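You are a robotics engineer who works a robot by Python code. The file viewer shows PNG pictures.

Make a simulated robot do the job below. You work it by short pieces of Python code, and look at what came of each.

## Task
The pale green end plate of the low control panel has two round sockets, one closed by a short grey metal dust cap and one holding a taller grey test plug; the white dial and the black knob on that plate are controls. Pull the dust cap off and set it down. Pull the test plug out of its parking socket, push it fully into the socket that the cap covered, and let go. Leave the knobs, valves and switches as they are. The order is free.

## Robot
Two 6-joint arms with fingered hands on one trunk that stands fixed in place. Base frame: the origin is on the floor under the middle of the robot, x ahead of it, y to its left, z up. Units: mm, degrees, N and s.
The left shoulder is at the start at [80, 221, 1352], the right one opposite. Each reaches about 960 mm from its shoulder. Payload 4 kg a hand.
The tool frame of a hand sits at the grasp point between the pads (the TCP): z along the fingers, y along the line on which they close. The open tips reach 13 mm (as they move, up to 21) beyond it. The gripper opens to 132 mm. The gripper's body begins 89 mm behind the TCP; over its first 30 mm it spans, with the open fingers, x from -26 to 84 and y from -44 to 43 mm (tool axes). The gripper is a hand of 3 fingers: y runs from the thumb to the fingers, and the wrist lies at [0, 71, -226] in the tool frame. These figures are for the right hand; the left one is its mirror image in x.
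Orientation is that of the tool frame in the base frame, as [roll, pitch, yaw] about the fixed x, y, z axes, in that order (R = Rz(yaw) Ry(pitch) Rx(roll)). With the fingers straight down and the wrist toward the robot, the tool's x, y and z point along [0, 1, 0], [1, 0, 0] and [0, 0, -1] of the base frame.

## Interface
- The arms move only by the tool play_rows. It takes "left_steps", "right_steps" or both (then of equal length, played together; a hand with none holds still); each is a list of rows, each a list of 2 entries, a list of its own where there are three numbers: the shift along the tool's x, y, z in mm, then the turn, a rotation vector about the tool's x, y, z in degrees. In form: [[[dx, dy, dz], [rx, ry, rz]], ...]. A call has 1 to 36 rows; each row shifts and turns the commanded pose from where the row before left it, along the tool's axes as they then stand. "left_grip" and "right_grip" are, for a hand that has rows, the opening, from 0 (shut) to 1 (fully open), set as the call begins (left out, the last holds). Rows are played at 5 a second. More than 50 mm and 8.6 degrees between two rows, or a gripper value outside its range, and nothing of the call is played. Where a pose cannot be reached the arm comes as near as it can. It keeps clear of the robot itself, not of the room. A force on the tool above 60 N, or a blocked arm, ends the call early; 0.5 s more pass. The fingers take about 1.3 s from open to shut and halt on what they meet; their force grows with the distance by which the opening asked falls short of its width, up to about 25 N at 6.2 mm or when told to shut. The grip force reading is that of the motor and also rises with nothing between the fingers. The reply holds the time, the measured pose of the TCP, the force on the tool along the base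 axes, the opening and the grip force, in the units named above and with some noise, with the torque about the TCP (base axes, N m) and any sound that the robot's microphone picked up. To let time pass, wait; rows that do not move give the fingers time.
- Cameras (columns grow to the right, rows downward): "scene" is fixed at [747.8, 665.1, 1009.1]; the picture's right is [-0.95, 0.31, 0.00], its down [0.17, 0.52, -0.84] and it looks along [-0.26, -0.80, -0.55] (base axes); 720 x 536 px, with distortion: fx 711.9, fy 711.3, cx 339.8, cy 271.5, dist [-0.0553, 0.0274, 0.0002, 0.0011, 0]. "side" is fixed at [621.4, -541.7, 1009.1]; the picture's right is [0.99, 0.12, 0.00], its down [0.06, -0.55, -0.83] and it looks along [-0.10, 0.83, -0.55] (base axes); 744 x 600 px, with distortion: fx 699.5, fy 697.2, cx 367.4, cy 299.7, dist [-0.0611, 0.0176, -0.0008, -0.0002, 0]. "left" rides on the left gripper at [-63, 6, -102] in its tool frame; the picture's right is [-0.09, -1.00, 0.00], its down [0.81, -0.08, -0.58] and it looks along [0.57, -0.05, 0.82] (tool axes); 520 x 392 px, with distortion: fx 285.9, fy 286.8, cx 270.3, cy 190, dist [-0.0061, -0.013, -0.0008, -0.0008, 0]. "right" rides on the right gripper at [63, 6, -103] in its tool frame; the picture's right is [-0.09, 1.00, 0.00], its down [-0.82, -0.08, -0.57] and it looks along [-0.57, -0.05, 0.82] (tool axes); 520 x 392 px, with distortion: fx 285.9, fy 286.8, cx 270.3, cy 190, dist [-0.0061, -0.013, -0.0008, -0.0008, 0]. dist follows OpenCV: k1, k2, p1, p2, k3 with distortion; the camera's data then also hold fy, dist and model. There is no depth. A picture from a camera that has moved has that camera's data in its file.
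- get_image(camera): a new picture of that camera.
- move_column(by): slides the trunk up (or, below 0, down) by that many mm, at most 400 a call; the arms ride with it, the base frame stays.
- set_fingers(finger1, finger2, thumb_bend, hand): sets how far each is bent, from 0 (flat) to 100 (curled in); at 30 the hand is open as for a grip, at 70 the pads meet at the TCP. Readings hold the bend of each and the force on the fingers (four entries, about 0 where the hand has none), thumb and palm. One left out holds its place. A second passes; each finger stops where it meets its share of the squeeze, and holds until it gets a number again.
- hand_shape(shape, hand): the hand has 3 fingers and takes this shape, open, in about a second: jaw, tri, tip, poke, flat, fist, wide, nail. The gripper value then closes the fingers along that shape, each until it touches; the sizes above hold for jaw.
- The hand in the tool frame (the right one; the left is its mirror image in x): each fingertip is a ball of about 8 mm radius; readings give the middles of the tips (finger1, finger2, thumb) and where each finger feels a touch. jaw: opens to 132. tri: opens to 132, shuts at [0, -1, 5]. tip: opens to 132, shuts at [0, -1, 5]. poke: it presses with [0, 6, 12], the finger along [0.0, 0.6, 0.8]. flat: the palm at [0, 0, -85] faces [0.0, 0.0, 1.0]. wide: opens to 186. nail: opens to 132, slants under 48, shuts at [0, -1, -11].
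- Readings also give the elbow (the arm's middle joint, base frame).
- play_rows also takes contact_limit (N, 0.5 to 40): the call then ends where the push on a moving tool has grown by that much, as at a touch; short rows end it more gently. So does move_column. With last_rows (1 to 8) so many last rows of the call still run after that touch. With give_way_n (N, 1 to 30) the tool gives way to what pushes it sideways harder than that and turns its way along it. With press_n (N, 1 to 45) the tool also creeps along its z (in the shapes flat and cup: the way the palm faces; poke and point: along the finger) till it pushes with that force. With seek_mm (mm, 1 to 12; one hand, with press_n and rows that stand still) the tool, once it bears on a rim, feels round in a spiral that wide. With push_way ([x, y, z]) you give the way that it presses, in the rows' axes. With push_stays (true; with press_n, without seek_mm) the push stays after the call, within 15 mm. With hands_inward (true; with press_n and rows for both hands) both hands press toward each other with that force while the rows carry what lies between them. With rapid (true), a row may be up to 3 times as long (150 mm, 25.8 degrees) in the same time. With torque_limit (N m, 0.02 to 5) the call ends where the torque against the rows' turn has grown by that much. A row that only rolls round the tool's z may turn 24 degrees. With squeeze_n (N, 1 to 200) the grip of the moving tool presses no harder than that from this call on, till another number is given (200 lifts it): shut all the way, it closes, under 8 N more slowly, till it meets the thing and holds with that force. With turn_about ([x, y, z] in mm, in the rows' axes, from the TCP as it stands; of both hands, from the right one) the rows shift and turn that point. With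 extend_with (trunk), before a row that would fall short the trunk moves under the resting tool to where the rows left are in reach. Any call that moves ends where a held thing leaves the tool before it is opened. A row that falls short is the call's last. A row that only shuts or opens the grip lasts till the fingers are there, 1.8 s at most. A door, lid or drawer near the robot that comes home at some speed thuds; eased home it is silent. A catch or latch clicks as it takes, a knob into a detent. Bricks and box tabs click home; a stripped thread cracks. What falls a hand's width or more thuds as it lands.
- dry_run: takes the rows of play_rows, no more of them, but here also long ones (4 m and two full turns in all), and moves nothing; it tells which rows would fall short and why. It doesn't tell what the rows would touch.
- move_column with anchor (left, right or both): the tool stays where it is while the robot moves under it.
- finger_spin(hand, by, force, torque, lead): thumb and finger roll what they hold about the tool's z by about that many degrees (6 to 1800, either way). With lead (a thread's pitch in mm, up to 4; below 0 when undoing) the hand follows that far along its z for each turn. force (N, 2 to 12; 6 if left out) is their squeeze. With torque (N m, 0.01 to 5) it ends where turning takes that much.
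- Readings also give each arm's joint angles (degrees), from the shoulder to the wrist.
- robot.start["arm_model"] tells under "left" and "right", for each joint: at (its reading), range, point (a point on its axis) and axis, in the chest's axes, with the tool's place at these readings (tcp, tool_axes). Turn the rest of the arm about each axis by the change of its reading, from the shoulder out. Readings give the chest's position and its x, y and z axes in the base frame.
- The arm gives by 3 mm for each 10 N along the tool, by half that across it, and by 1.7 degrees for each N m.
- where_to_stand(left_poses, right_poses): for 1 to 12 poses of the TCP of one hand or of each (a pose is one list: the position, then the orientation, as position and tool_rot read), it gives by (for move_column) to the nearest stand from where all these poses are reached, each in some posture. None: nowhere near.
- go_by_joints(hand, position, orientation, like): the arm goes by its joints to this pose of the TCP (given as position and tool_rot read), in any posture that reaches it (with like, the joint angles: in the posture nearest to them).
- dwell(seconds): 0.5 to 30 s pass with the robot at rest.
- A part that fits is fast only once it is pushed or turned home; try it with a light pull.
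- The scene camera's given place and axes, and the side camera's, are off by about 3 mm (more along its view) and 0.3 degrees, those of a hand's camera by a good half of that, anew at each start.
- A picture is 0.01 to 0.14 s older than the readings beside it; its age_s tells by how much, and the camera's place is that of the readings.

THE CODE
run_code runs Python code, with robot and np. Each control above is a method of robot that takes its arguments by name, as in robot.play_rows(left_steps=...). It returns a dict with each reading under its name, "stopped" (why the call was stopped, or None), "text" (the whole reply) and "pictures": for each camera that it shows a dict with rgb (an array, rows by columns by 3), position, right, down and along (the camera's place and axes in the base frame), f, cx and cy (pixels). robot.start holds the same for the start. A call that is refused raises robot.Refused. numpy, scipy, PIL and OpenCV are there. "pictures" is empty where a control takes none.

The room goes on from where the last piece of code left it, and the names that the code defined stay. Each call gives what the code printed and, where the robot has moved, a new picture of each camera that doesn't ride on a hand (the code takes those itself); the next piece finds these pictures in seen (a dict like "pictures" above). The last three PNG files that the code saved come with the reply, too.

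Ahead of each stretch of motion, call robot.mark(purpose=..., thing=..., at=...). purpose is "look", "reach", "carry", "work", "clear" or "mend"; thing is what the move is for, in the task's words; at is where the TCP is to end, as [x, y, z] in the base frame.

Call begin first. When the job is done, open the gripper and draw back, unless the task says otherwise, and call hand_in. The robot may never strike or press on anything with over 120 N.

Request:
begin()

```text
The code runs in /workdir/runs/start0.
clock: 0.0
left_position: [342.6, 232.2, 615.6]
left_tool_rot: [-180.0, 0.1, 90.0]
left_wrist_force: [1.0, -0.1, -0.4]
left_ft_torque: [-0.04, 0.0, 0.0]
left_opening: 131.9
left_grip_force: 0.0
left_shape: jaw
left_bend: [30.0, 30.0, 30.0]
left_finger forces: [0.1, 0.0, 0.0, 0.1, 0.0, 0.0]
left_fingertips: [[-12.3, 74.3, 5.6], [12.0, 73.6, 6.0], [-0.5, -74.7, 4.3]]
left_joint angles: [2.0, -2.9, 0.0, 75.8, -1.4, -112.8, -2.0]
left_elbow: [101.1, 221.0, 975.7]
right_position: [328.7, -84.1, 640.1]
right_tool_rot: [-179.9, 0.1, 90.1]
right_wrist_force: [-0.6, -0.6, -0.2]
right_ft_torque: [-0.02, -0.02, 0.0]
right_opening: 132.0
right_grip_force: 0.0
right_shape: jaw
right_bend: [30.0, 30.0, 30.0]
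right_finger forces: [0.0, 0.0, 0.0, 0.0, 0.0, 0.0]
right_fingertips: [[12.3, 74.1, 5.2], [-12.5, 74.2, 5.2], [-0.4, -74.7, 3.5]]
right_joint angles: [-23.1, -2.4, 0.0, 79.5, 16.0, -113.9, 24.7]
right_elbow: [98.5, -212.1, 974.4]
trunk travel left (down, up): [-604.0, 236.0]
chest position: [1.9, 1.2, 1356.5]
chest axes: [[1.0, -0.0002, -0.001], [0.0002, 1.0, -0.0016], [0.001, 0.0016, 1.0]]
at 0 s; pictures: scene, side
```

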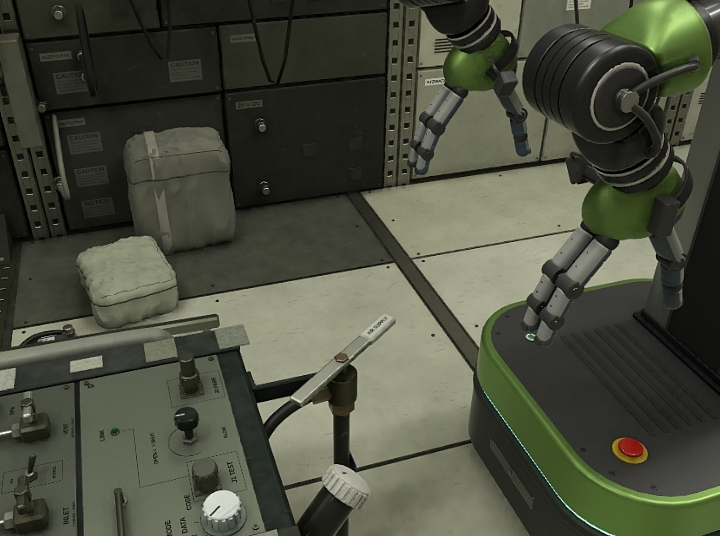

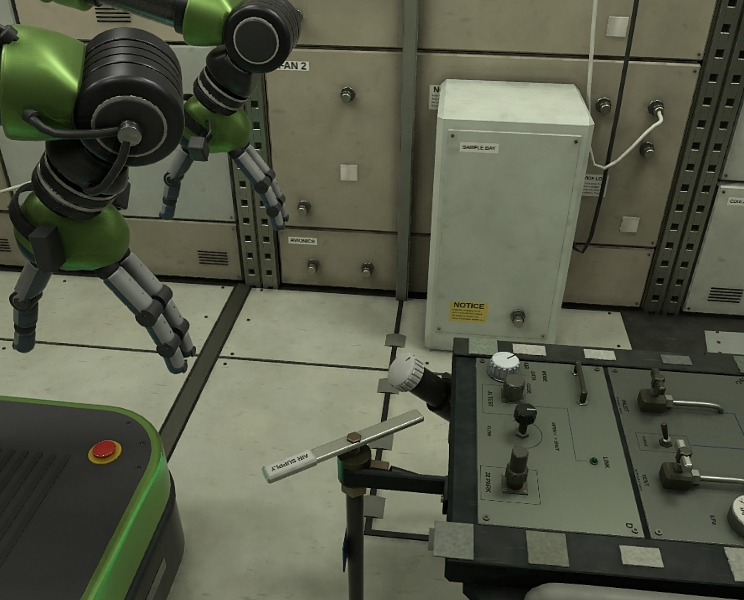

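```python
import cv2, json
from PIL import Image
print(robot.start.keys())
P=robot.start['pictures']
for k,v in P.items():
    print(k,{a:b for a,b in v.items() if a!='rgb'})
print(robot.start['arm_model'])
def crop(img,box,s,name):
    x0,y0,x1,y1=box
    c=cv2.resize(img[y0:y1,x0:x1],None,fx=s,fy=s,interpolation=cv2.INTER_CUBIC)
    c=(255*(c/255.)**0.7).astype(np.uint8)
    Image.fromarray(c).save(name)
crop(P['scene']['rgb'],(140,336,280,536),6,'a.png')
crop(P['side']['rgb'],(450,340,590,520),6,'b.png')
```

```text
dict_keys(['stopped', 'text', 'clock', 'left_position', 'left_tool_rot', 'left_wrist_force', 'left_ft_torque', 'left_opening', 'left_grip_force', 'left_shape', 'left_bend', 'left_finger forces', 'left_fingertips', 'left_joint angles', 'left_elbow', 'right_position', 'right_tool_rot', 'right_wrist_force', 'right_ft_torque', 'right_opening', 'right_grip_force', 'right_shape', 'right_bend', 'right_finger forces', 'right_fingertips', 'right_joint angles', 'right_elbow', 'trunk travel left (down, up)', 'chest position', 'chest axes', 'pictures', 'arm_model'])
scene {'position': array([ 747.8,  665.1, 1009.1]), 'right': array([-0.9505,  0.3107,  0.    ]), 'down': array([ 0.1697,  0.5192, -0.8376]), 'along': array([-0.2603, -0.7962, -0.5462]), 'f': 711.9, 'cx': 339.8, 'cy': 271.5, 'fy': 711.3, 'dist': array([-0.0553,  0.0274,  0.0002,  0.0011,  0.    ]), 'model': 'radial', 'age_s': 0.072}
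right {'position': array([336.3, -22.3, 741.9]), 'right': array([ 9.957e-01, -9.230e-02, -7.000e-04]), 'down': array([-0.0751, -0.8144,  0.5755]), 'along': array([-0.0537, -0.573 , -0.8178]), 'f': 285.9, 'cx': 270.3, 'cy': 190.0, 'fy': 286.8, 'dist': array([-0.0061, -0.013 , -0.0008, -0.0008,  0.    ]), 'model': 'radial', 'age_s': 0.031}
left {'position': array([348.6, 170.2, 718.3]), 'right': array([-9.958e-01, -9.190e-02,  6.000e-04]), 'down': array([-0.0748,  0.8147,  0.575 ]), 'along': array([-0.0533,  0.5725, -0.8181]), 'f': 285.9, 'cx': 270.3, 'cy': 190.0, 'fy': 286.8, 'dist': array([-0.0061, -0.013 , -0.0008, -0.0008,  0.    ]), 'model': 'radial', 'age_s': 0.035}
side {'position': array([ 621.4, -541.7, 1009.1]), 'right': array([0.9932, 0.1162, 0.    ]), 'down': array([ 0.0641, -0.5479, -0.8341]), 'along': array([-0.097 ,  0.8285, -0.5516]), 'f': 699.5, 'cx': 367.4, 'cy': 299.7, 'fy': 697.2, 'dist': array([-0.0611,  0.0176, -0.0008, -0.0002,  0.    ]), 'model': 'radial', 'age_s': 0.125}
{'left': {'at': [1.95, -2.95, 0.0, 75.77, -1.4, -112.79, -2.04], 'range': [[-107.0, 107.0], [-66.0, 124.0], [0.0, 0.0], [2.0, 147.0], [-164.0, 164.0], [-115.0, 115.0], [-172.0, 172.0]], 'point': [[78.6, 218.5, 100.0], [78.7, 218.7, -3.6], [73.0, 218.7, -116.0], [97.6, 219.9, -380.0], [191.0, 223.2, -448.5], [413.1, 230.9, -517.0], [368.2, 231.0, -570.7]], 'axis': [[-0.001, -0.0016, 1.0], [0.034, -0.9994, -0.0015], [0.0, 0.0, 0.0], [0.034, -0.9994, -0.0015], [-0.9551, -0.033, 0.2944], [0.0268, -0.9993, -0.0249], [0.642, -0.0019, 0.7667]], 'slides': [False, False, False, False, False, False, False], 'tcp': [342.7, 231.4, -742.7], 'tool_axes': [[0.0004, 1.0, 0.0021], [1.0, -0.0004, 0.001], [0.001, 0.0021, -1.0]]}, 'right': {'at': [-23.07, -2.41, 0.0, 79.48, 16.01, -113.88, 24.66], 'range':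 [[-107.0, 107.0], [-66.0, 124.0], [0.0, 0.0], [2.0, 147.0], [-164.0, 164.0], [-115.0, 115.0], [-172.0, 172.0]], 'point': [[78.6, -223.1, 99.3], [78.7, -223.0, -4.3], [74.4, -224.6, -116.7], [99.4, -213.7, -380.5], [189.8, -175.1, -441.9], [398.4, -86.2, -493.6], [353.4, -86.1, -547.3]], 'axis': [[0.001, 0.0016, -1.0], [0.3919, -0.92, -0.0011], [0.0, 0.0, 0.0], [0.3919, -0.92, -0.0011], [0.8969, 0.3823, -0.2224], [0.3202, -0.9081, -0.2699], [-0.6421, 0.0015, -0.7667]], 'slides': [False, False, False, False, False, False, False], 'tcp': [327.9, -85.7, -719.3], 'tool_axes': [[-0.0003, 1.0, 0.0022], [1.0, 0.0003, 0.0009], [0.0009, 0.0022, -1.0]]}}
at 0 s; pictures: a.png, b.png
```

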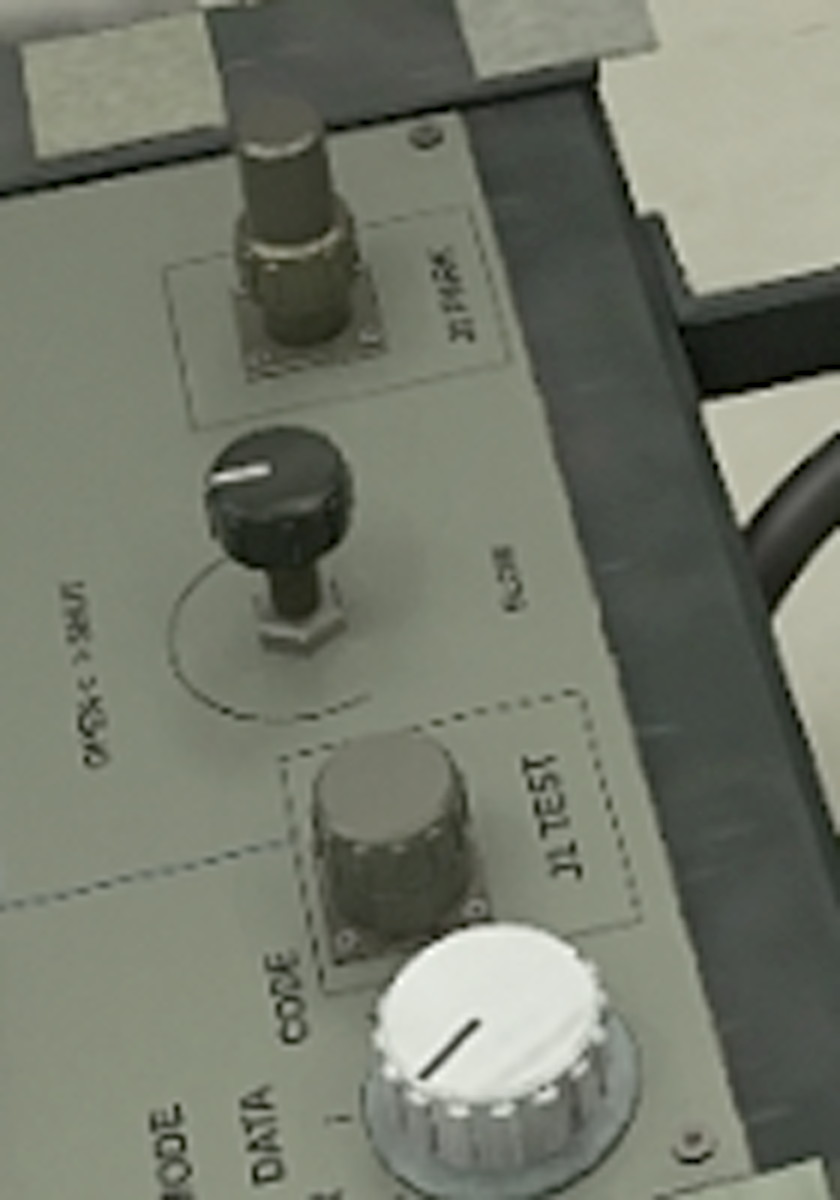

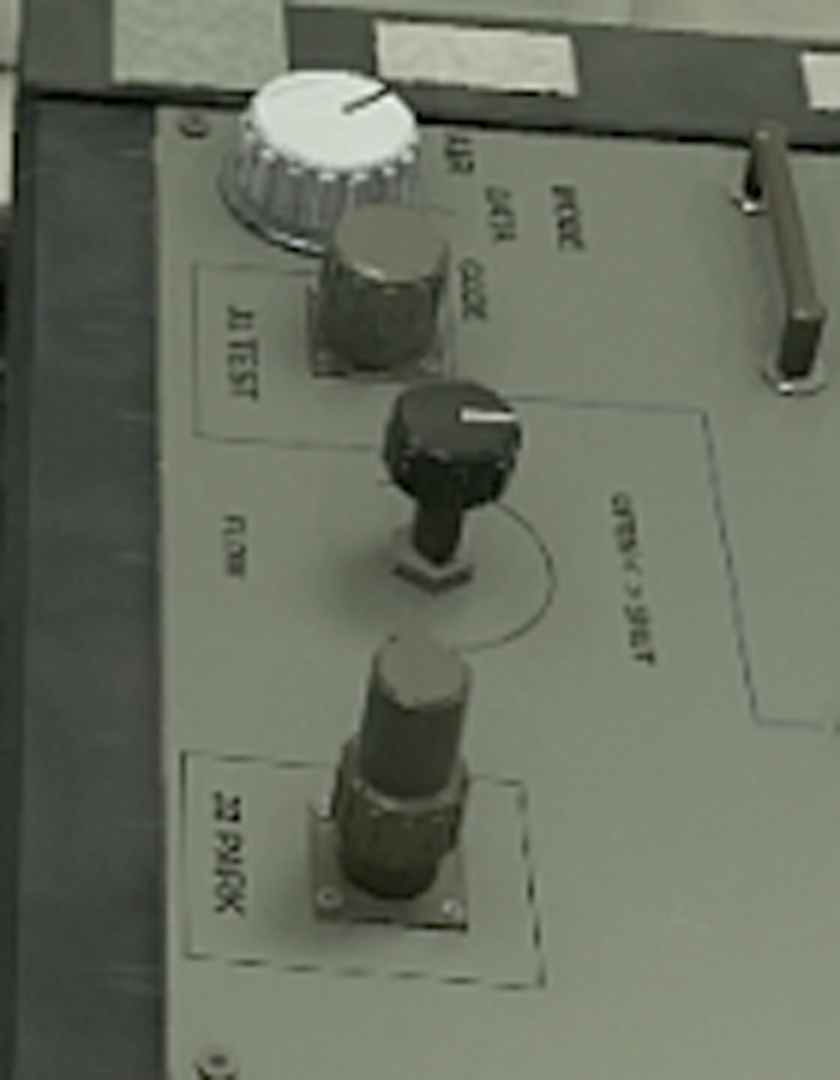

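```python
from scipy.spatial.transform import Rotation as Rot
def Kof(c): return np.array([[c['f'],0,c['cx']],[0,c.get('fy',c['f']),c['cy']],[0,0,1.]])
def Rof(c):
    R=np.array([c['right'],c['down'],c['along']],float)
    u,s,vt=np.linalg.svd(R); return u@vt
def ray(c,uv):
    p=cv2.undistortPoints(np.array([[uv]],float),Kof(c),np.array(c['dist'],float))[0,0]
    d=Rof(c).T@np.array([p[0],p[1],1.]); return np.array(c['position'],float),d/np.linalg.norm(d)
def proj(c,X):
    X=np.atleast_2d(np.array(X,float))
    Y=(X-np.array(c['position']))@Rof(c).T
    return cv2.projectPoints(Y,np.zeros(3),np.zeros(3),Kof(c),np.array(c['dist'],float))[0][:,0]
def tri(obs):
    A=np.zeros((3,3));b=np.zeros(3);rs=[]
    for c,uv in obs:
        o,d=ray(c,uv);M=np.eye(3)-np.outer(d,d);A+=M;b+=M@o;rs.append((o,M))
    X=np.linalg.solve(A,b)
    return X,[round(float(np.linalg.norm(M@(X-o))),2) for o,M in rs]
def onz(c,uv,z):
    o,d=ray(c,uv);return o+d*(z-o[2])/d[2]
def un(box,s,u,v): return (box[0]+(u+.5)/s-.5,box[1]+(v+.5)/s-.5)
A=lambda u,v:un((140,336),6,u,v)
B=lambda u,v:un((450,340),6,u,v)
S0=P['scene'];D0=P['side']
pts={'plugtop':((281,121),(422,671)),'captop':((388,786),(391,241)),'knobtop':((279,468),(455,416)),'dialtop':((490,1011),(333,118)),
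'screw_park':((427,137),(213,1063)),'screw_dial':((694,1144),(190,126)),
'knobmark':((265,470),(464,415)),'dialmark':((477,1021),(346,109)),
'parkrect1':((511,361),(184,751)),'parkrect2':((472,206),(187,955)),'parkrect3':((164,268),(543,987)),'parkrect4':((194,430),(523,783)),
'testrect1':((579,690),(196,435)),'testrect2':((641,920),(196,265)),}
np.set_printoptions(precision=1,suppress=True)
for k,(a,b) in pts.items():
    print(k,*tri([(S0,A(*a)),(D0,B(*b))]))
```

```text
plugtop [719.7  -3.5 470.6] [0.68, 0.68]
captop [725.8 147.2 444.1] [0.67, 0.67]
knobtop [732.9  78.8 457.7] [0.42, 0.42]
dialtop [717.  195.  438.5] [0.25, 0.25]
screw_park [687.5 -51.7 419.7] [0.26, 0.26]
screw_dial [688.4 214.9 417.9] [0.09, 0.09]
knobmark [735.  79. 458.] [0.01, 0.01]
dialmark [719.6 197.1 439.6] [0.43, 0.43]
parkrect1 [683.3  22.  419.3] [0.51, 0.51]
parkrect2 [682.8 -27.4 419.1] [0.87, 0.87]
parkrect3 [746.3 -27.8 418.9] [0.4, 0.4]
parkrect4 [746.5  21.4 418.5] [0.6, 0.6]
testrect1 [687.3 111.5 418.3] [0.41, 0.41]
testrect2 [687.9 166.5 417.8] [0.85, 0.85]
at 0 s; pictures: none, as the robot has not moved
```

```python
def avg(cam,n=8):
    ims=[]
    for i in range(n):
        r=robot.get_image(camera=cam)
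        c=r['pictures'][cam]; ims.append(c['rgb'].astype(float))
    c=dict(c); c['rgb']=np.clip(np.mean(ims,0),0,255).round().astype(np.uint8); return c
S0=avg('scene');D0=avg('side')
print(robot.get_image(camera='side')['clock'] if 'clock' in robot.get_image(camera='side') else None)
def ortho(c,z,xr,yr,s,g=0.7):
    # image: up = +x, left = +y
    xs=np.arange(xr[1],xr[0],-1/s);ys=np.arange(yr[1],yr[0],-1/s)
    X,Y=np.meshgrid(xs,ys,indexing='ij')
    uv=proj(c,np.c_[X.ravel(),Y.ravel(),np.full(X.size,z)]).reshape(X.shape+(2,)).astype(np.float32)
    im=cv2.remap(c['rgb'],uv[...,0],uv[...,1],cv2.INTER_CUBIC)
    return (255*(im/255.)**g).astype(np.uint8)
o1=ortho(S0,418.5,(600,950),(-150,300),2);o2=ortho(D0,418.5,(600,950),(-150,300),2)
Image.fromarray(np.vstack([o1,o2])).save('a.png')
crop(S0['rgb'],(170,342,220,412),14,'b.png')
crop(D0['rgb'],(492,436,542,506),14,'c.png')
```

```text
None
at 0 s; pictures: a.png, b.png, c.png
```

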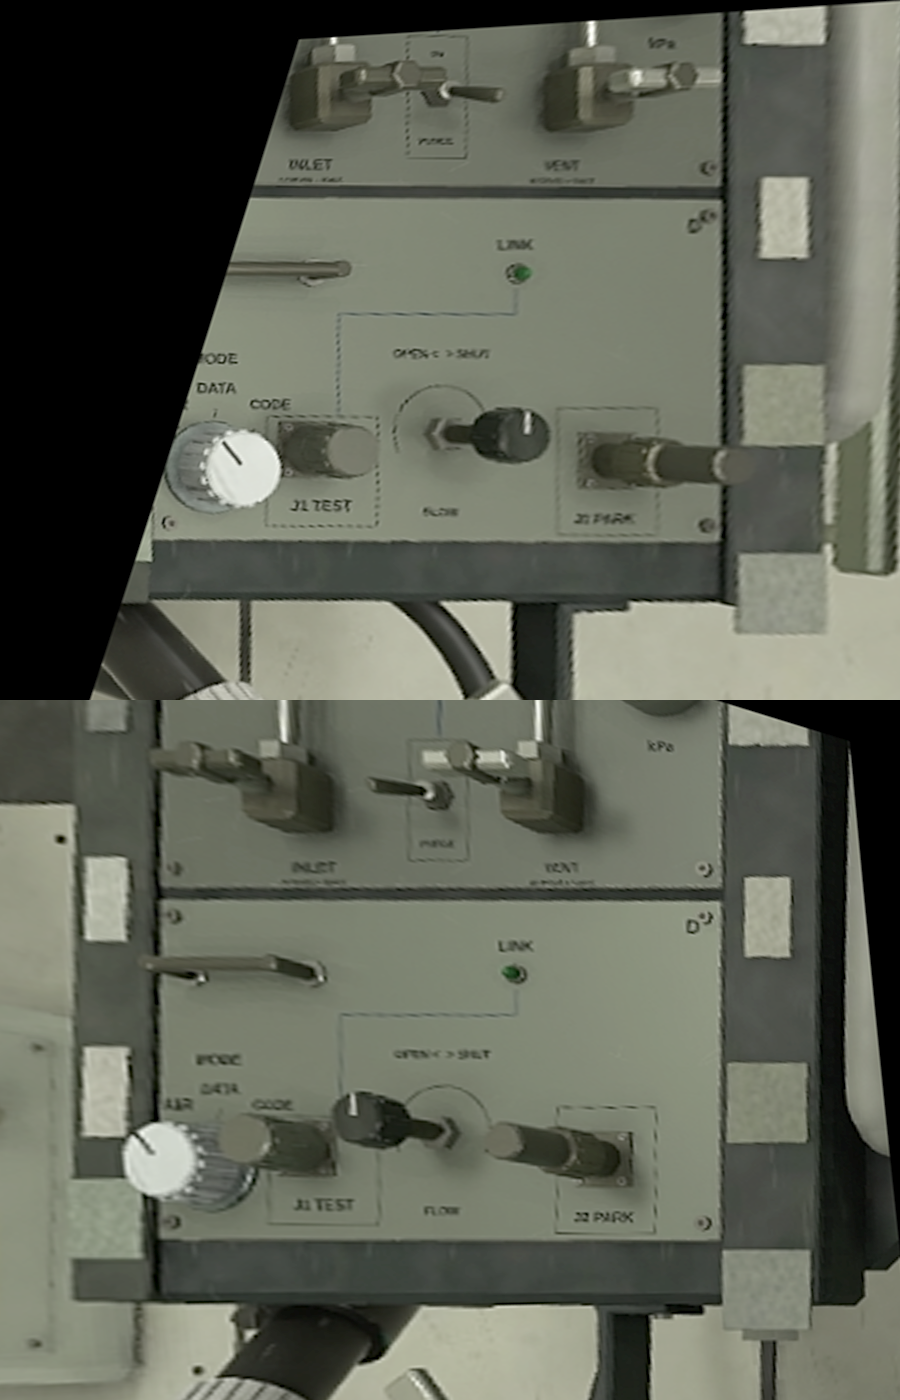

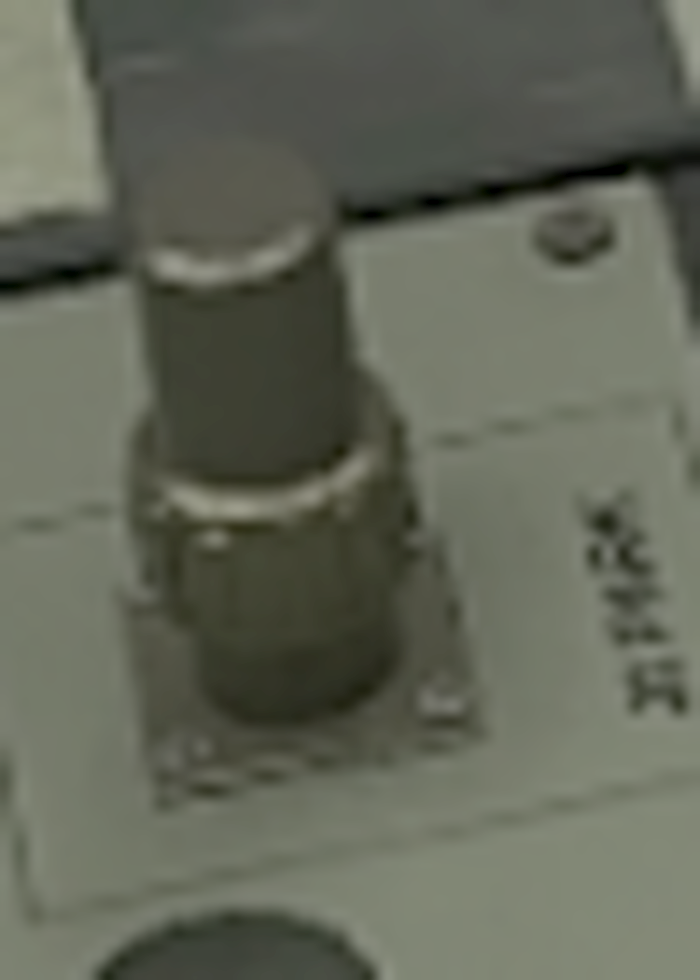

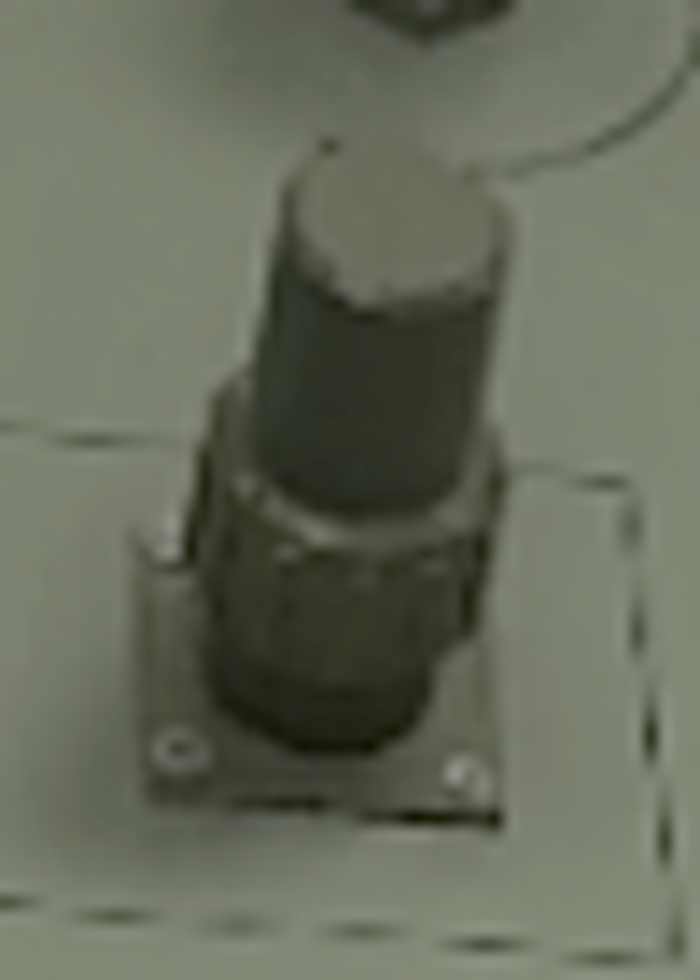

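```python
def overlay(c,ctr,half,s,circles,g=0.6,pts=[]):
    uv=proj(c,ctr)[0]; x0,y0=int(uv[0]-half[0]),int(uv[1]-half[1])
    M=np.array([[s,0,-(x0-.5)*s-.5],[0,s,-(y0-.5)*s-.5]],float)
    im=cv2.warpAffine(c['rgb'],M,(int(2*half[0]*s),int(2*half[1]*s)),flags=cv2.INTER_CUBIC)
    im=(255*(im/255.)**g).astype(np.uint8).copy()
    t=np.linspace(0,2*np.pi,48,endpoint=False)
    for (x,y,z,r,col) in circles:
        q=proj(c,np.c_[x+r*np.cos(t),y+r*np.sin(t),np.full(t.size,z)])
        q=q@M[:,:2].T+M[:,2]
        for p in q: cv2.circle(im,(int(round(p[0])),int(round(p[1]))),1,col,-1)
    for X in pts:
        p=proj(c,X)[0]@M[:,:2].T+M[:,2]; cv2.drawMarker(im,(int(round(p[0])),int(round(p[1]))),(0,255,255),cv2.MARKER_CROSS,10,1)
    return im
R_,G_,B_=(255,0,0),(0,255,0),(0,128,255)
px,py=719.7,-3.3
cs=[(px,py,470.6,8.5,R_),(px,py,445,8.5,R_),(px,py,444,11.7,G_),(px,py,430,11.7,G_),(px,py,420.5,9,B_)]
i1=np.hstack([overlay(c,[px,py,445],(22,34),11,cs) for c in (S0,D0)])
cx_,cy_=725.8,147.2
cs=[(cx_,cy_,444.1,12,R_),(cx_,cy_,424,12,G_),(cx_,cy_,420.5,9,B_)]
i2=np.hstack([overlay(c,[cx_,cy_,434],(22,26),11,cs) for c in (S0,D0)])
Image.fromarray(np.vstack([i1,i2])).save('a.png')
for k,(a,b) in {'lever_hi':((392,320),(267,474)),'lever_lo':((297,398),(421,415)),'leverbolt':((342,358),(354,437)),'filter':((346,483),(405,372)),'handle':((118,492),(583,392))}.items():
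    print(k,*tri([(S0,a),(D0,b)]))
for hand in ('left','right'):
  for yaw in (90,):
    r=robot.where_to_stand(**{hand+'_poses':[[726,147,436,180,0,yaw],[720,-3,455,180,0,yaw],[726,147,520,180,0,yaw],[790,20,436,180,0,yaw]]})
    print(hand,yaw,r['text'])
```

```text
lever_hi [449.5 -33.7 436.8] [3.3, 3.3]
lever_lo [609.9  74.5 440.4] [3.27, 3.27]
leverbolt [537.9  26.2 443.1] [1.81, 1.81]
filter [585.7 186.5 412. ] [1.2, 1.2]
handle [812.9 145.  434. ] [0.62, 0.62]
left 90 by: None
right 90 by: None
at 0 s; pictures: scene, side, a.png
```

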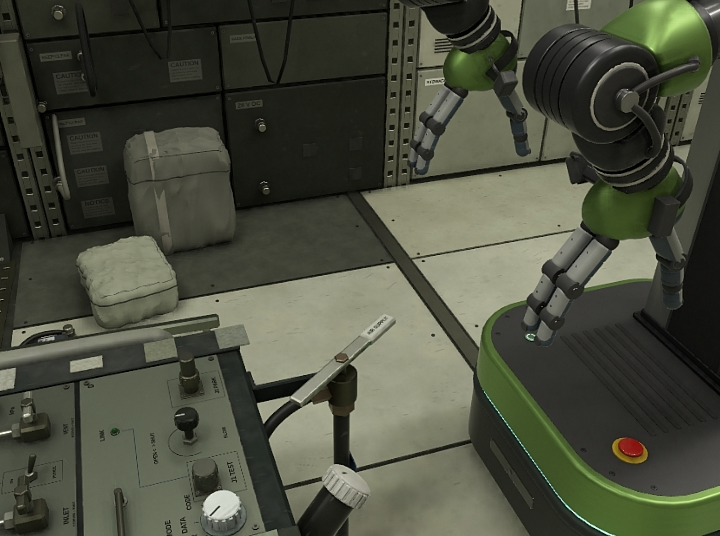

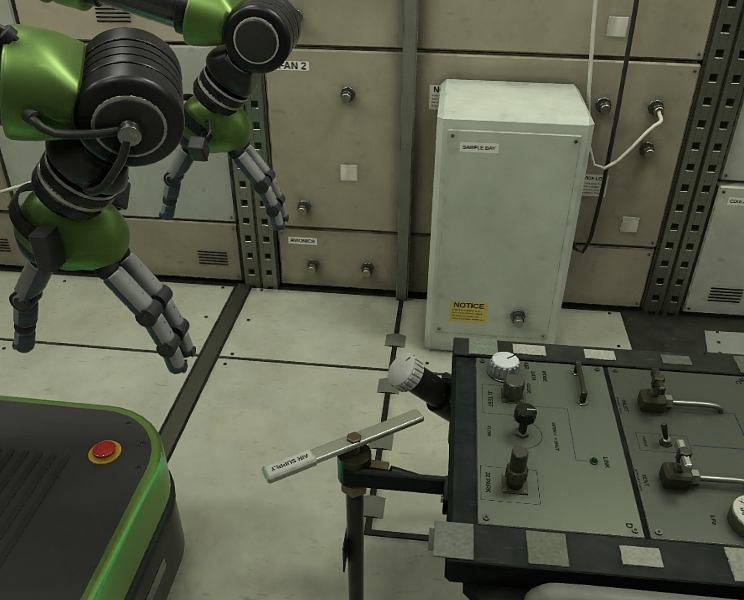

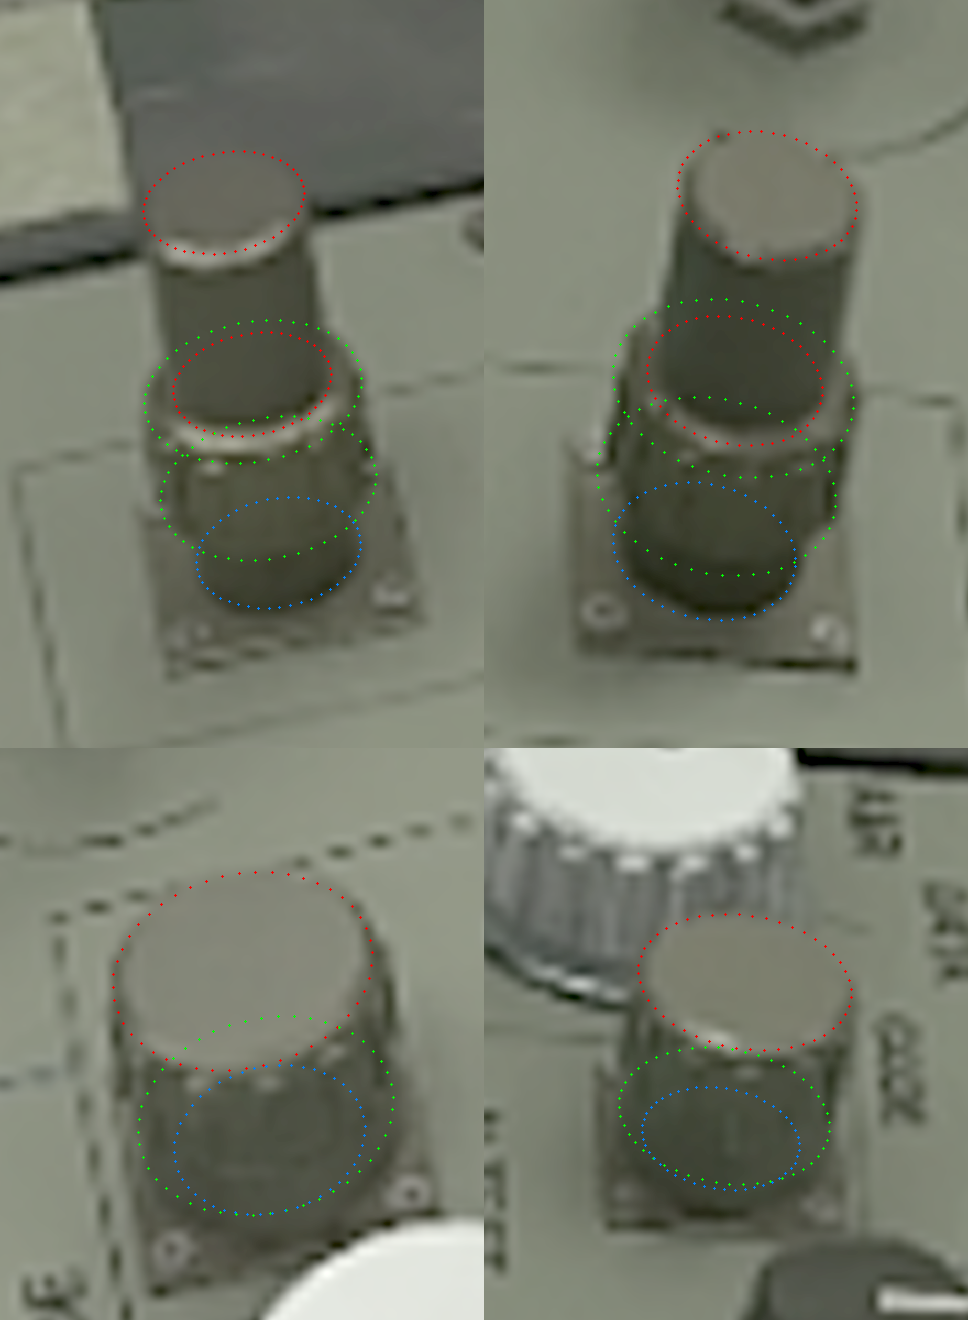

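```python
from scipy.optimize import least_squares
AM=robot.start['arm_model']
def fk(hand,q,allpts=False):
    m=AM[hand];R=np.eye(3);t=np.zeros(3);ps=[]
    for i in range(7):
        p=np.array(m['point'][i]);ps.append(R@p+t)
        if i==2: continue
        a=np.array(m['axis'][i]);a=a/np.linalg.norm(a)
        Ri=Rot.from_rotvec(a*np.radians(q[i]-m['at'][i])).as_matrix()
        t=R@(p-Ri@p)+t;R=R@Ri
    T=R@np.array(m['tcp'])+t;Rt=R@np.array(m['tool_axes']).T
    return (T,Rt,ps) if allpts else (T,Rt)
CH=np.array(robot.start['chest position'])
idx=[0,1,3,4,5,6]
def ik(hand,pos,Rm,col,q0):
    rg=np.array(AM[hand]['range'])[idx]
    def f(x):
        q=np.zeros(7);q[idx]=x;T,Rt=fk(hand,q)
        return np.r_[T+CH+[0,0,col]-pos,200*Rot.from_matrix(Rt@Rm.T).as_rotvec()]
    s=least_squares(f,np.clip(np.array(q0)[idx],rg[:,0]+.1,rg[:,1]-.1),bounds=(rg[:,0],rg[:,1]),max_nfev=60)
    q=np.zeros(7);q[idx]=s.x;return q,np.linalg.norm(s.fun)
def RPY(r,p,y): return Rot.from_euler('xyz',[r,p,y],degrees=True).as_matrix()
for hand in ('left','right'):
  for yaw in range(-180,180,15):
    r=robot.where_to_stand(**{hand+'_poses':[[726,147,436,180,0,yaw],[720,-3,455,180,0,yaw],[726,147,520,180,0,yaw]]})
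    r2=robot.where_to_stand(**{hand+'_poses':[[726,147,436,180,0,yaw]]})
    print(hand,yaw,r['text'],'| cap only',r2['text'])
```

```text
left -180 by: -600.0 | cap only by: -600.0
left -165 by: -600.0 | cap only by: -600.0
left -150 by: -600.0 | cap only by: -600.0
left -135 by: -600.0 | cap only by: -600.0
left -120 by: -600.0 | cap only by: -600.0
left -105 by: None | cap only by: -600.0
left -90 by: -400.0 | cap only by: -500.0
left -75 by: -600.0 | cap only by: -600.0
left -60 by: -600.0 | cap only by: -600.0
left -45 by: -600.0 | cap only by: -600.0
left -30 by: -600.0 | cap only by: -600.0
left -15 by: None | cap only by: -600.0
left 0 by: None | cap only by: -600.0
left 15 by: None | cap only by: None
left 30 by: None | cap only by: None
left 45 by: None | cap only by: None
left 60 by: None | cap only by: None
left 75 by: None | cap only by: None
left 90 by: None | cap only by: None
left 105 by: None | cap only by: None
left 120 by: None | cap only by: None
left 135 by: None | cap only by: None
left 150 by: None | cap only by: None
left 165 by: None | cap only by: -600.0
right -180 by: None | cap only by: None
right -165 by: None | cap only by: None
right -150 by: None | cap only by: None
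right -135 by: None | cap only by: None
right -120 by: None | cap only by: None
right -105 by: None | cap only by: None
right -90 by: None | cap only by: None
right -75 by: None | cap only by: -600.0
right -60 by: None | cap only by: None
right -45 by: -600.0 | cap only by: -600.0
right -30 by: None | cap only by: None
right -15 by: None | cap only by: None
right 0 by: None | cap only by: None
right 15 by: None | cap only by: None
right 30 by: None | cap only by: None
right 45 by: None | cap only by: None
right 60 by: None | cap only by: None
right 75 by: None | cap only by: None
right 90 by: None | cap only by: None
right 105 by: None | cap only by: None
right 120 by: None | cap only by: None
right 135 by: None | cap only by: None
right 150 by: None | cap only by: None
right 165 by: None | cap only by: None
at 0 s; pictures: scene, side
```

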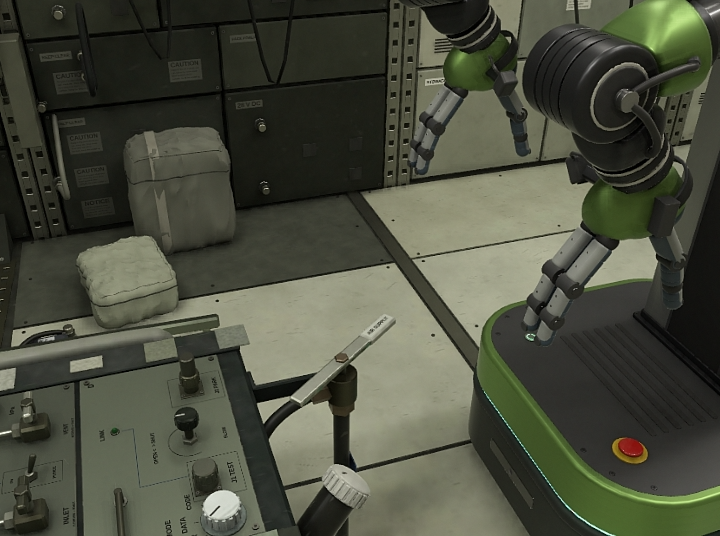

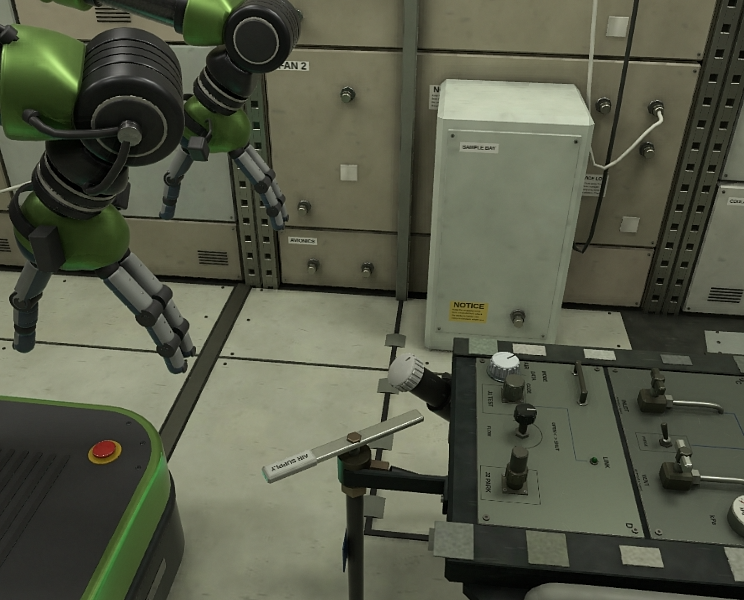

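```python
rng=np.random.default_rng(0)
def allik(hand,pos,Rm,col,n=14):
    rg=np.array(AM[hand]['range']);out=[]
    for i in range(n):
        q0=rng.uniform(rg[:,0],rg[:,1]);q0[0]=rng.uniform(-30,30);q0[1]=rng.uniform(20,90);q0[3]=rng.uniform(20,90)
        q,e=ik(hand,np.array(pos,float),Rm,col,q0)
        if e<0.5 and not any(np.abs(q-o).max()<2 for o in out): out.append(q)
    return out
np.set_printoptions(precision=0,suppress=True,linewidth=160)
for col in (-450,-550,):
  for yaw in (-135,-120,-105,-90,-75,-60,-45):
    print(col,yaw,'cap',allik('left',[726,147,436],RPY(180,0,yaw),col,8),'plug',allik('left',[720,-3,456],RPY(180,0,yaw),col,8))
```

```text
-450 -135 cap [array([ -2.,  36.,   0.,  66.,  27., -73., 136.]), array([  -2.,   37.,    0.,   66., -153.,   73.,  -44.])] plug [array([-16.,  40.,   0.,  62.,  20., -68., 150.]), array([ -16.,   40.,    0.,   62., -160.,   68.,  -30.])]
-450 -120 cap [array([ -4.,  35.,   0.,  69.,  18., -68., 152.]), array([  -4.,   35.,    0.,   69., -162.,   68.,  -28.])] plug [array([-18.,  39.,   0.,  65.,   9., -65., 167.])]
-450 -105 cap [array([ -5.,  34.,   0.,  71.,   7., -65., 170.])] plug []
-450 -90 cap [] plug [array([ -21.,   40.,    0.,   64.,  -15.,  -66., -157.])]
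-450 -75 cap [array([ -9.,  34.,   0.,  70., 164.,  67.,  25.]), array([  -9.,   34.,    0.,   70.,  -16.,  -68., -155.])] plug [array([ -23.,   42.,    0.,   60.,  -25.,  -70., -140.])]
-450 -60 cap [array([ -11.,   36.,    0.,   67.,  -26.,  -72., -138.]), array([-11.,  36.,   0.,  67., 154.,  72.,  42.])] plug [array([-24.,  44.,   0.,  55., 148.,  76.,  55.]), array([ -24.,   44.,    0.,   55.,  -32.,  -76., -125.])]
-450 -45 cap [array([-12.,  39.,   0.,  62., 147.,  78.,  57.]), array([ -12.,   39.,    0.,   62.,  -33.,  -78., -123.])] plug [array([-25.,  48.,   0.,  48., 143.,  82.,  70.]), array([ -25.,   48.,    0.,   48.,  -37.,  -82., -110.])]
-550 -135 cap [array([ -2.,  41.,   0.,  76.,  26., -85., 142.])] plug [array([-16.,  45.,   0.,  72.,  18., -81., 154.]), array([ -16.,   45.,    0.,   72., -162.,   81.,  -26.])]
-550 -120 cap [array([  -4.,   39.,    0.,   79., -163.,   81.,  -23.]), array([ -4.,  39.,   0.,  79.,  17., -81., 157.])] plug [array([-18.,  44.,   0.,  74.,   8., -78., 169.])]
-550 -105 cap [] plug []
-550 -90 cap [] plug [array([ -21.,   44.,    0.,   73.,  -14.,  -79., -161.])]
-550 -75 cap [array([  -9.,   39.,    0.,   79.,  -15.,  -81., -159.])] plug [array([ -23.,   46.,    0.,   70.,  -23.,  -83., -146.])]
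-550 -60 cap [array([ -11.,   40.,    0.,   76.,  -25.,  -85., -144.]), array([-11.,  40.,   0.,  76., 155.,  85.,  36.])] plug [array([-24.,  48.,   0.,  65., 149.,  88.,  48.]), array([ -24.,   48.,    0.,   65.,  -31.,  -88., -132.])]
-550 -45 cap [array([ -12.,   43.,    0.,   72.,  -32.,  -90., -131.]), array([-12.,  43.,   0.,  72., 148.,  90.,  49.])] plug [array([ -25.,   51.,    0.,   59.,  -37.,  -94., -118.]), array([-25.,  51.,   0.,  59., 143.,  94.,  62.])]
at 0 s; pictures: none, as the robot has not moved
```

```python
np.set_printoptions(precision=1,suppress=True,linewidth=160)
print('estop',tri([(S0,(629,446)),(D0,(105,448))]))
qs=[-9,34,0,70,-16,-68,-155]
for col in (0,-250,-300,-350,-400):
    print(col)
    for nm,p in dict(via=[660,160,680],cap=[726,147,436],plug=[720,-3,456],put=[790,90,434],put2=[775,20,434]).items():
        q,e=ik('left',np.array(p,float),RPY(180,0,-75),col,qs);print('  ',nm,q,round(e,1))
crop(S0['rgb'],(500,170,700,360),4,'a.png')
L=robot.get_image(camera='left')['pictures']['left']
Image.fromarray(cv2.resize(L['rgb'],None,fx=2,fy=2,interpolation=cv2.INTER_CUBIC)).save('b.png')
```

```text
estop (array([152.8, 135. , 268.2]), [2.14, 2.14])
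0
   via [  -8.8   25.7    0.    49.2  -23.7  -39.8 -142.6] 0.0
   cap [  -7.8   31.7    0.    12.1 -111.6  -11.9  -49.8] 174.2
   plug [-21.2  33.9   0.   12.1 -92.4 -17.  -58.2] 178.1
   put [ -11.6   34.5    0.    12.1 -106.9  -12.9  -51.3] 220.2
   put2 [-17.6  34.6   0.   12.1 -99.9 -15.1 -53.5] 222.0
-250
   via [  -8.7   25.6    0.    91.9  -15.1  -80.4 -158.7] 0.0
   cap [  -9.    46.7    0.    12.1  -37.7  -24.6 -126.2] 9.1
   plug [ -22.7   49.1    0.    12.1  -45.1  -32.  -109.4] 22.6
   put [ -12.5   48.1    0.    12.1  -46.8  -21.3 -113.9] 59.7
   put2 [ -18.6   48.3    0.    12.1  -50.1  -24.4 -106.2] 62.6
-300
   via [  -8.7   28.8    0.    95.8  -14.9  -87.2 -160.6] 0.0
   cap [  -9.    38.2    0.    37.7  -23.5  -40.9 -142.9] 0.0
   plug [ -22.9   53.2    0.    12.1  -39.1  -38.5 -116.6] 1.2
   put [ -12.7   51.9    0.    12.1  -38.3  -26.7 -123.1] 36.2
   put2 [ -18.9   52.     0.    12.1  -42.4  -29.6 -114.9] 39.3
-350
   via [  -8.7   32.8    0.    98.5  -14.9  -93.7 -162.3] 0.0
   cap [  -9.    34.6    0.    52.6  -19.5  -51.4 -148.7] 0.0
   plug [ -22.9   43.     0.    41.   -29.   -54.3 -131.2] 0.0
   put [ -12.9   56.     0.    12.1  -32.4  -32.9 -130. ] 16.2
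   put2 [ -19.1   56.1    0.    12.1  -36.6  -35.6 -121.7] 19.4
-400
   via [  -8.7   37.5    0.   100.1  -15.1  -99.7 -164. ] 0.0
   cap [  -9.    33.8    0.    62.4  -17.5  -59.9 -152.1] 0.0
   plug [ -22.9   41.3    0.    52.5  -26.2  -63.  -136.5] 0.0
   put [ -13.1   57.9    0.    16.8  -27.   -41.5 -136.9] 0.0
   put2 [ -19.2   60.2    0.    12.1  -32.5  -41.8 -127.1] 2.9
at 0 s; pictures: a.png, b.png
```

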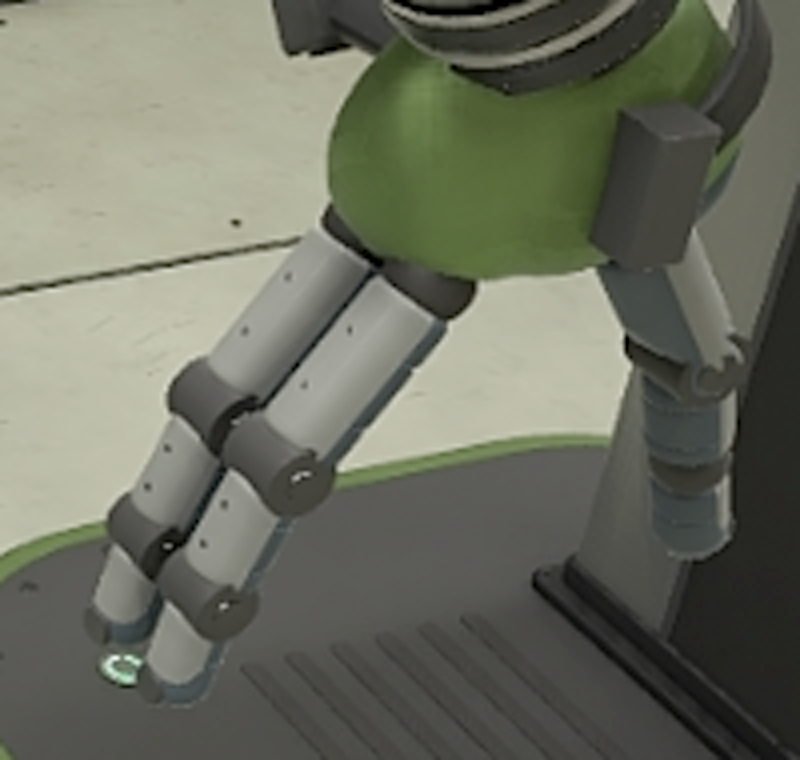

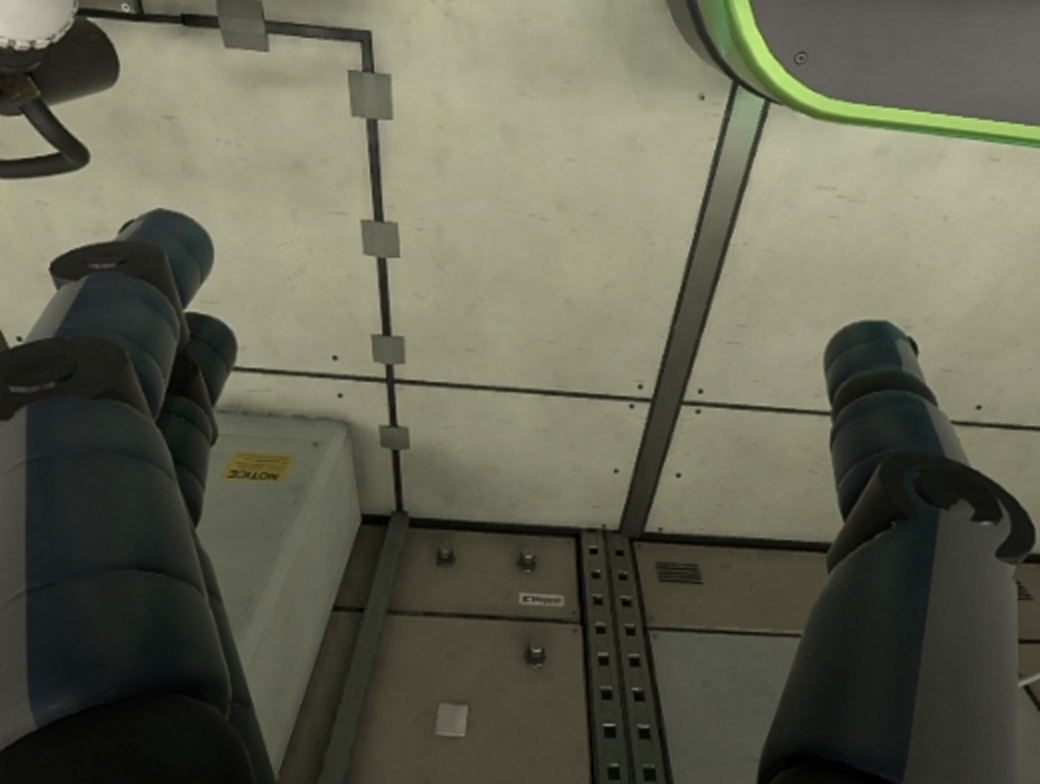

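```python
from scipy.spatial.transform import Slerp
last=robot.start
def pose(hand,r=None):
    r=r or last
    return np.array(r[hand+'_position'],float),RPY(*r[hand+'_tool_rot'])
def rows_through(p0,R0,poses):
    rows=[];p=np.array(p0,float);R=R0
    for (p1,R1) in poses:
        p1=np.array(p1,float)
        rows.append([(R.T@(p1-p)).tolist(),np.degrees(Rot.from_matrix(R.T@R1).as_rotvec()).tolist()]);p,R=p1,R1
    return rows
def ease(n,k=0.25):
    # trapezoid speed profile, fractions 0..1
    t=(np.arange(n)+.5)/n;v=np.minimum(1,np.minimum(t,1-t)/k+0.15);return np.cumsum(v)/v.sum()
for q in ([-10,0,0,110,5,-110,10],[-5,-2,0,115,0,-110,5],[0,0,0,115,0,-112,0]):
    T,Rt,ps=fk('right',q,True);print(q,T+CH,Rot.from_matrix(Rt).as_euler('xyz',degrees=True),ps[5]+CH)
pl,Rl=pose('left');pr,Rr=pose('right')
n=25;f=ease(n,0.2)
LT=np.array([670,160,660.]);YAW=-75
lposes=[(pl+(LT-pl)*s,RPY(180,0,90+(YAW-90)*s)) for s in f]
RT=np.array([440,-220,900.]);RR=Rot.from_euler('y',-35,degrees=True).as_matrix()@RPY(180,0,90)
sl=Slerp([0,1],Rot.from_matrix([Rr,RR]))
rposes=[(pr+(RT-pr)*s,sl(min(s,1)).as_matrix()) for s in f]
q=robot.start['left_joint angles']
for p,R in lposes[::2]:
    q,e=ik('left',p,R,0,q);print('L',p,q,round(e,1))
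q=robot.start['right_joint angles']
for p,R in rposes[::4]:
    q,e=ik('right',p,R,0,q);print('R',p,q,round(e,1))
lrows=rows_through(pl,Rl,lposes);rrows=rows_through(pr,Rr,rposes)
print(max(np.linalg.norm(r[1]) for r in lrows))
print(robot.dry_run(left_steps=lrows,right_steps=rrows)['text'])
```

```text
[-10, 0, 0, 110, 5, -110, 10] [ 535.2 -135.9  840.3] [140.7  -4.7  91.7] [ 447.6 -156.6 1059. ]
[-5, -2, 0, 115, 0, -110, 5] [ 536.3 -189.   862. ] [137.   -0.4  90. ] [ 434.  -190.4 1075.2]
[0, 0, 0, 115, 0, -112, 0] [ 547.2 -220.9  874.5] [137.   -0.1  90. ] [ 444.8 -221.3 1087.7]
L [346.4 231.4 616.1] [   1.4   -2.8    0.    76.    -2.3 -113.2   -3.5] 0.0
L [363.3 227.6 618.4] [  -1.    -0.5    0.    73.9   -6.5 -113.    -9.9] 0.0
L [391.6 221.4 622.2] [  -4.4    3.1    0.    70.5  -13.7 -111.3  -20.9] 0.0
L [422.2 214.7 626.4] [  -7.4    6.7    0.    66.9  -21.3 -107.6  -32.9] 0.0
L [452.8 207.9 630.5] [  -9.8    9.7    0.    63.7  -28.  -102.3  -44.7] 0.0
L [483.4 201.2 634.7] [-11.5  12.4   0.   60.9 -33.7 -95.3 -56. ] 0.0
L [513.9 194.4 638.8] [-12.5  14.7   0.   58.5 -38.1 -87.1 -67.1] 0.0
L [544.5 187.7 643. ] [-12.8  16.8   0.   56.2 -41.  -77.7 -78.1] 0.0
L [575.1 180.9 647.1] [-12.5  19.    0.   53.7 -42.2 -67.4 -89.7] 0.0
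L [605.7 174.2 651.3] [ -11.7   21.6    0.    50.5  -41.2  -56.6 -102.3] 0.0
L [636.3 167.4 655.4] [ -10.4   25.     0.    45.7  -37.2  -45.5 -117. ] 0.0
L [659.3 162.4 658.5] [  -9.2   28.6    0.    40.3  -31.5  -37.2 -130.4] 0.0
L [670. 160. 660.] [  -8.6   30.8    0.    36.9  -27.8  -33.3 -137.7] 0.0
R [330.  -85.7 643.1] [ -23.1   -2.9    0.    81.1   15.8 -114.8   25. ] 0.0
R [ 345.3 -104.4  679. ] [ -20.8   -7.4    0.    92.2   12.7 -115.    23.4] 9.6
R [ 366.1 -129.8  727.5] [ -17.1  -12.     0.   104.6    8.5 -115.    19.5] 18.3
R [ 387.  -155.2  776.1] [ -12.8  -14.9    0.   114.6    4.9 -115.    14.5] 23.2
R [ 407.8 -180.6  824.7] [  -8.1  -16.3    0.   122.8    2.  -115.     8.9] 25.8
R [ 428.6 -206.   873.3] [  -3.1  -16.1    0.   129.5    0.3 -115.     3.2] 27.1
R [ 440. -220.  900.] [  -0.3  -15.5    0.   132.6   -0.1 -115.     0.2] 27.7
7.710280373831791
right hand would fall short: row 4, 5, 6, 7, 8, 10, 12, 14, 16, 20 (row 4: joint 5 at its end (1 is at the shoulder); short by 14.0 mm and 1.0 degrees; the last pose is in reach with the trunk moved by 100.0 mm; with extend_with the robot looks for a place from which the rows are in reach)
left fingertips at the last pose, as now bent (base frame): [[596.0, 153.0, 655.0], [602.0, 130.0, 654.0], [743.0, 180.0, 656.0]]
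right fingertips at the last pose, as now bent (base frame): [[503.0, -210.0, 937.0], [503.0, -234.0, 937.0], [380.0, -221.0, 852.0]]
at 0 s; pictures: scene, side
```

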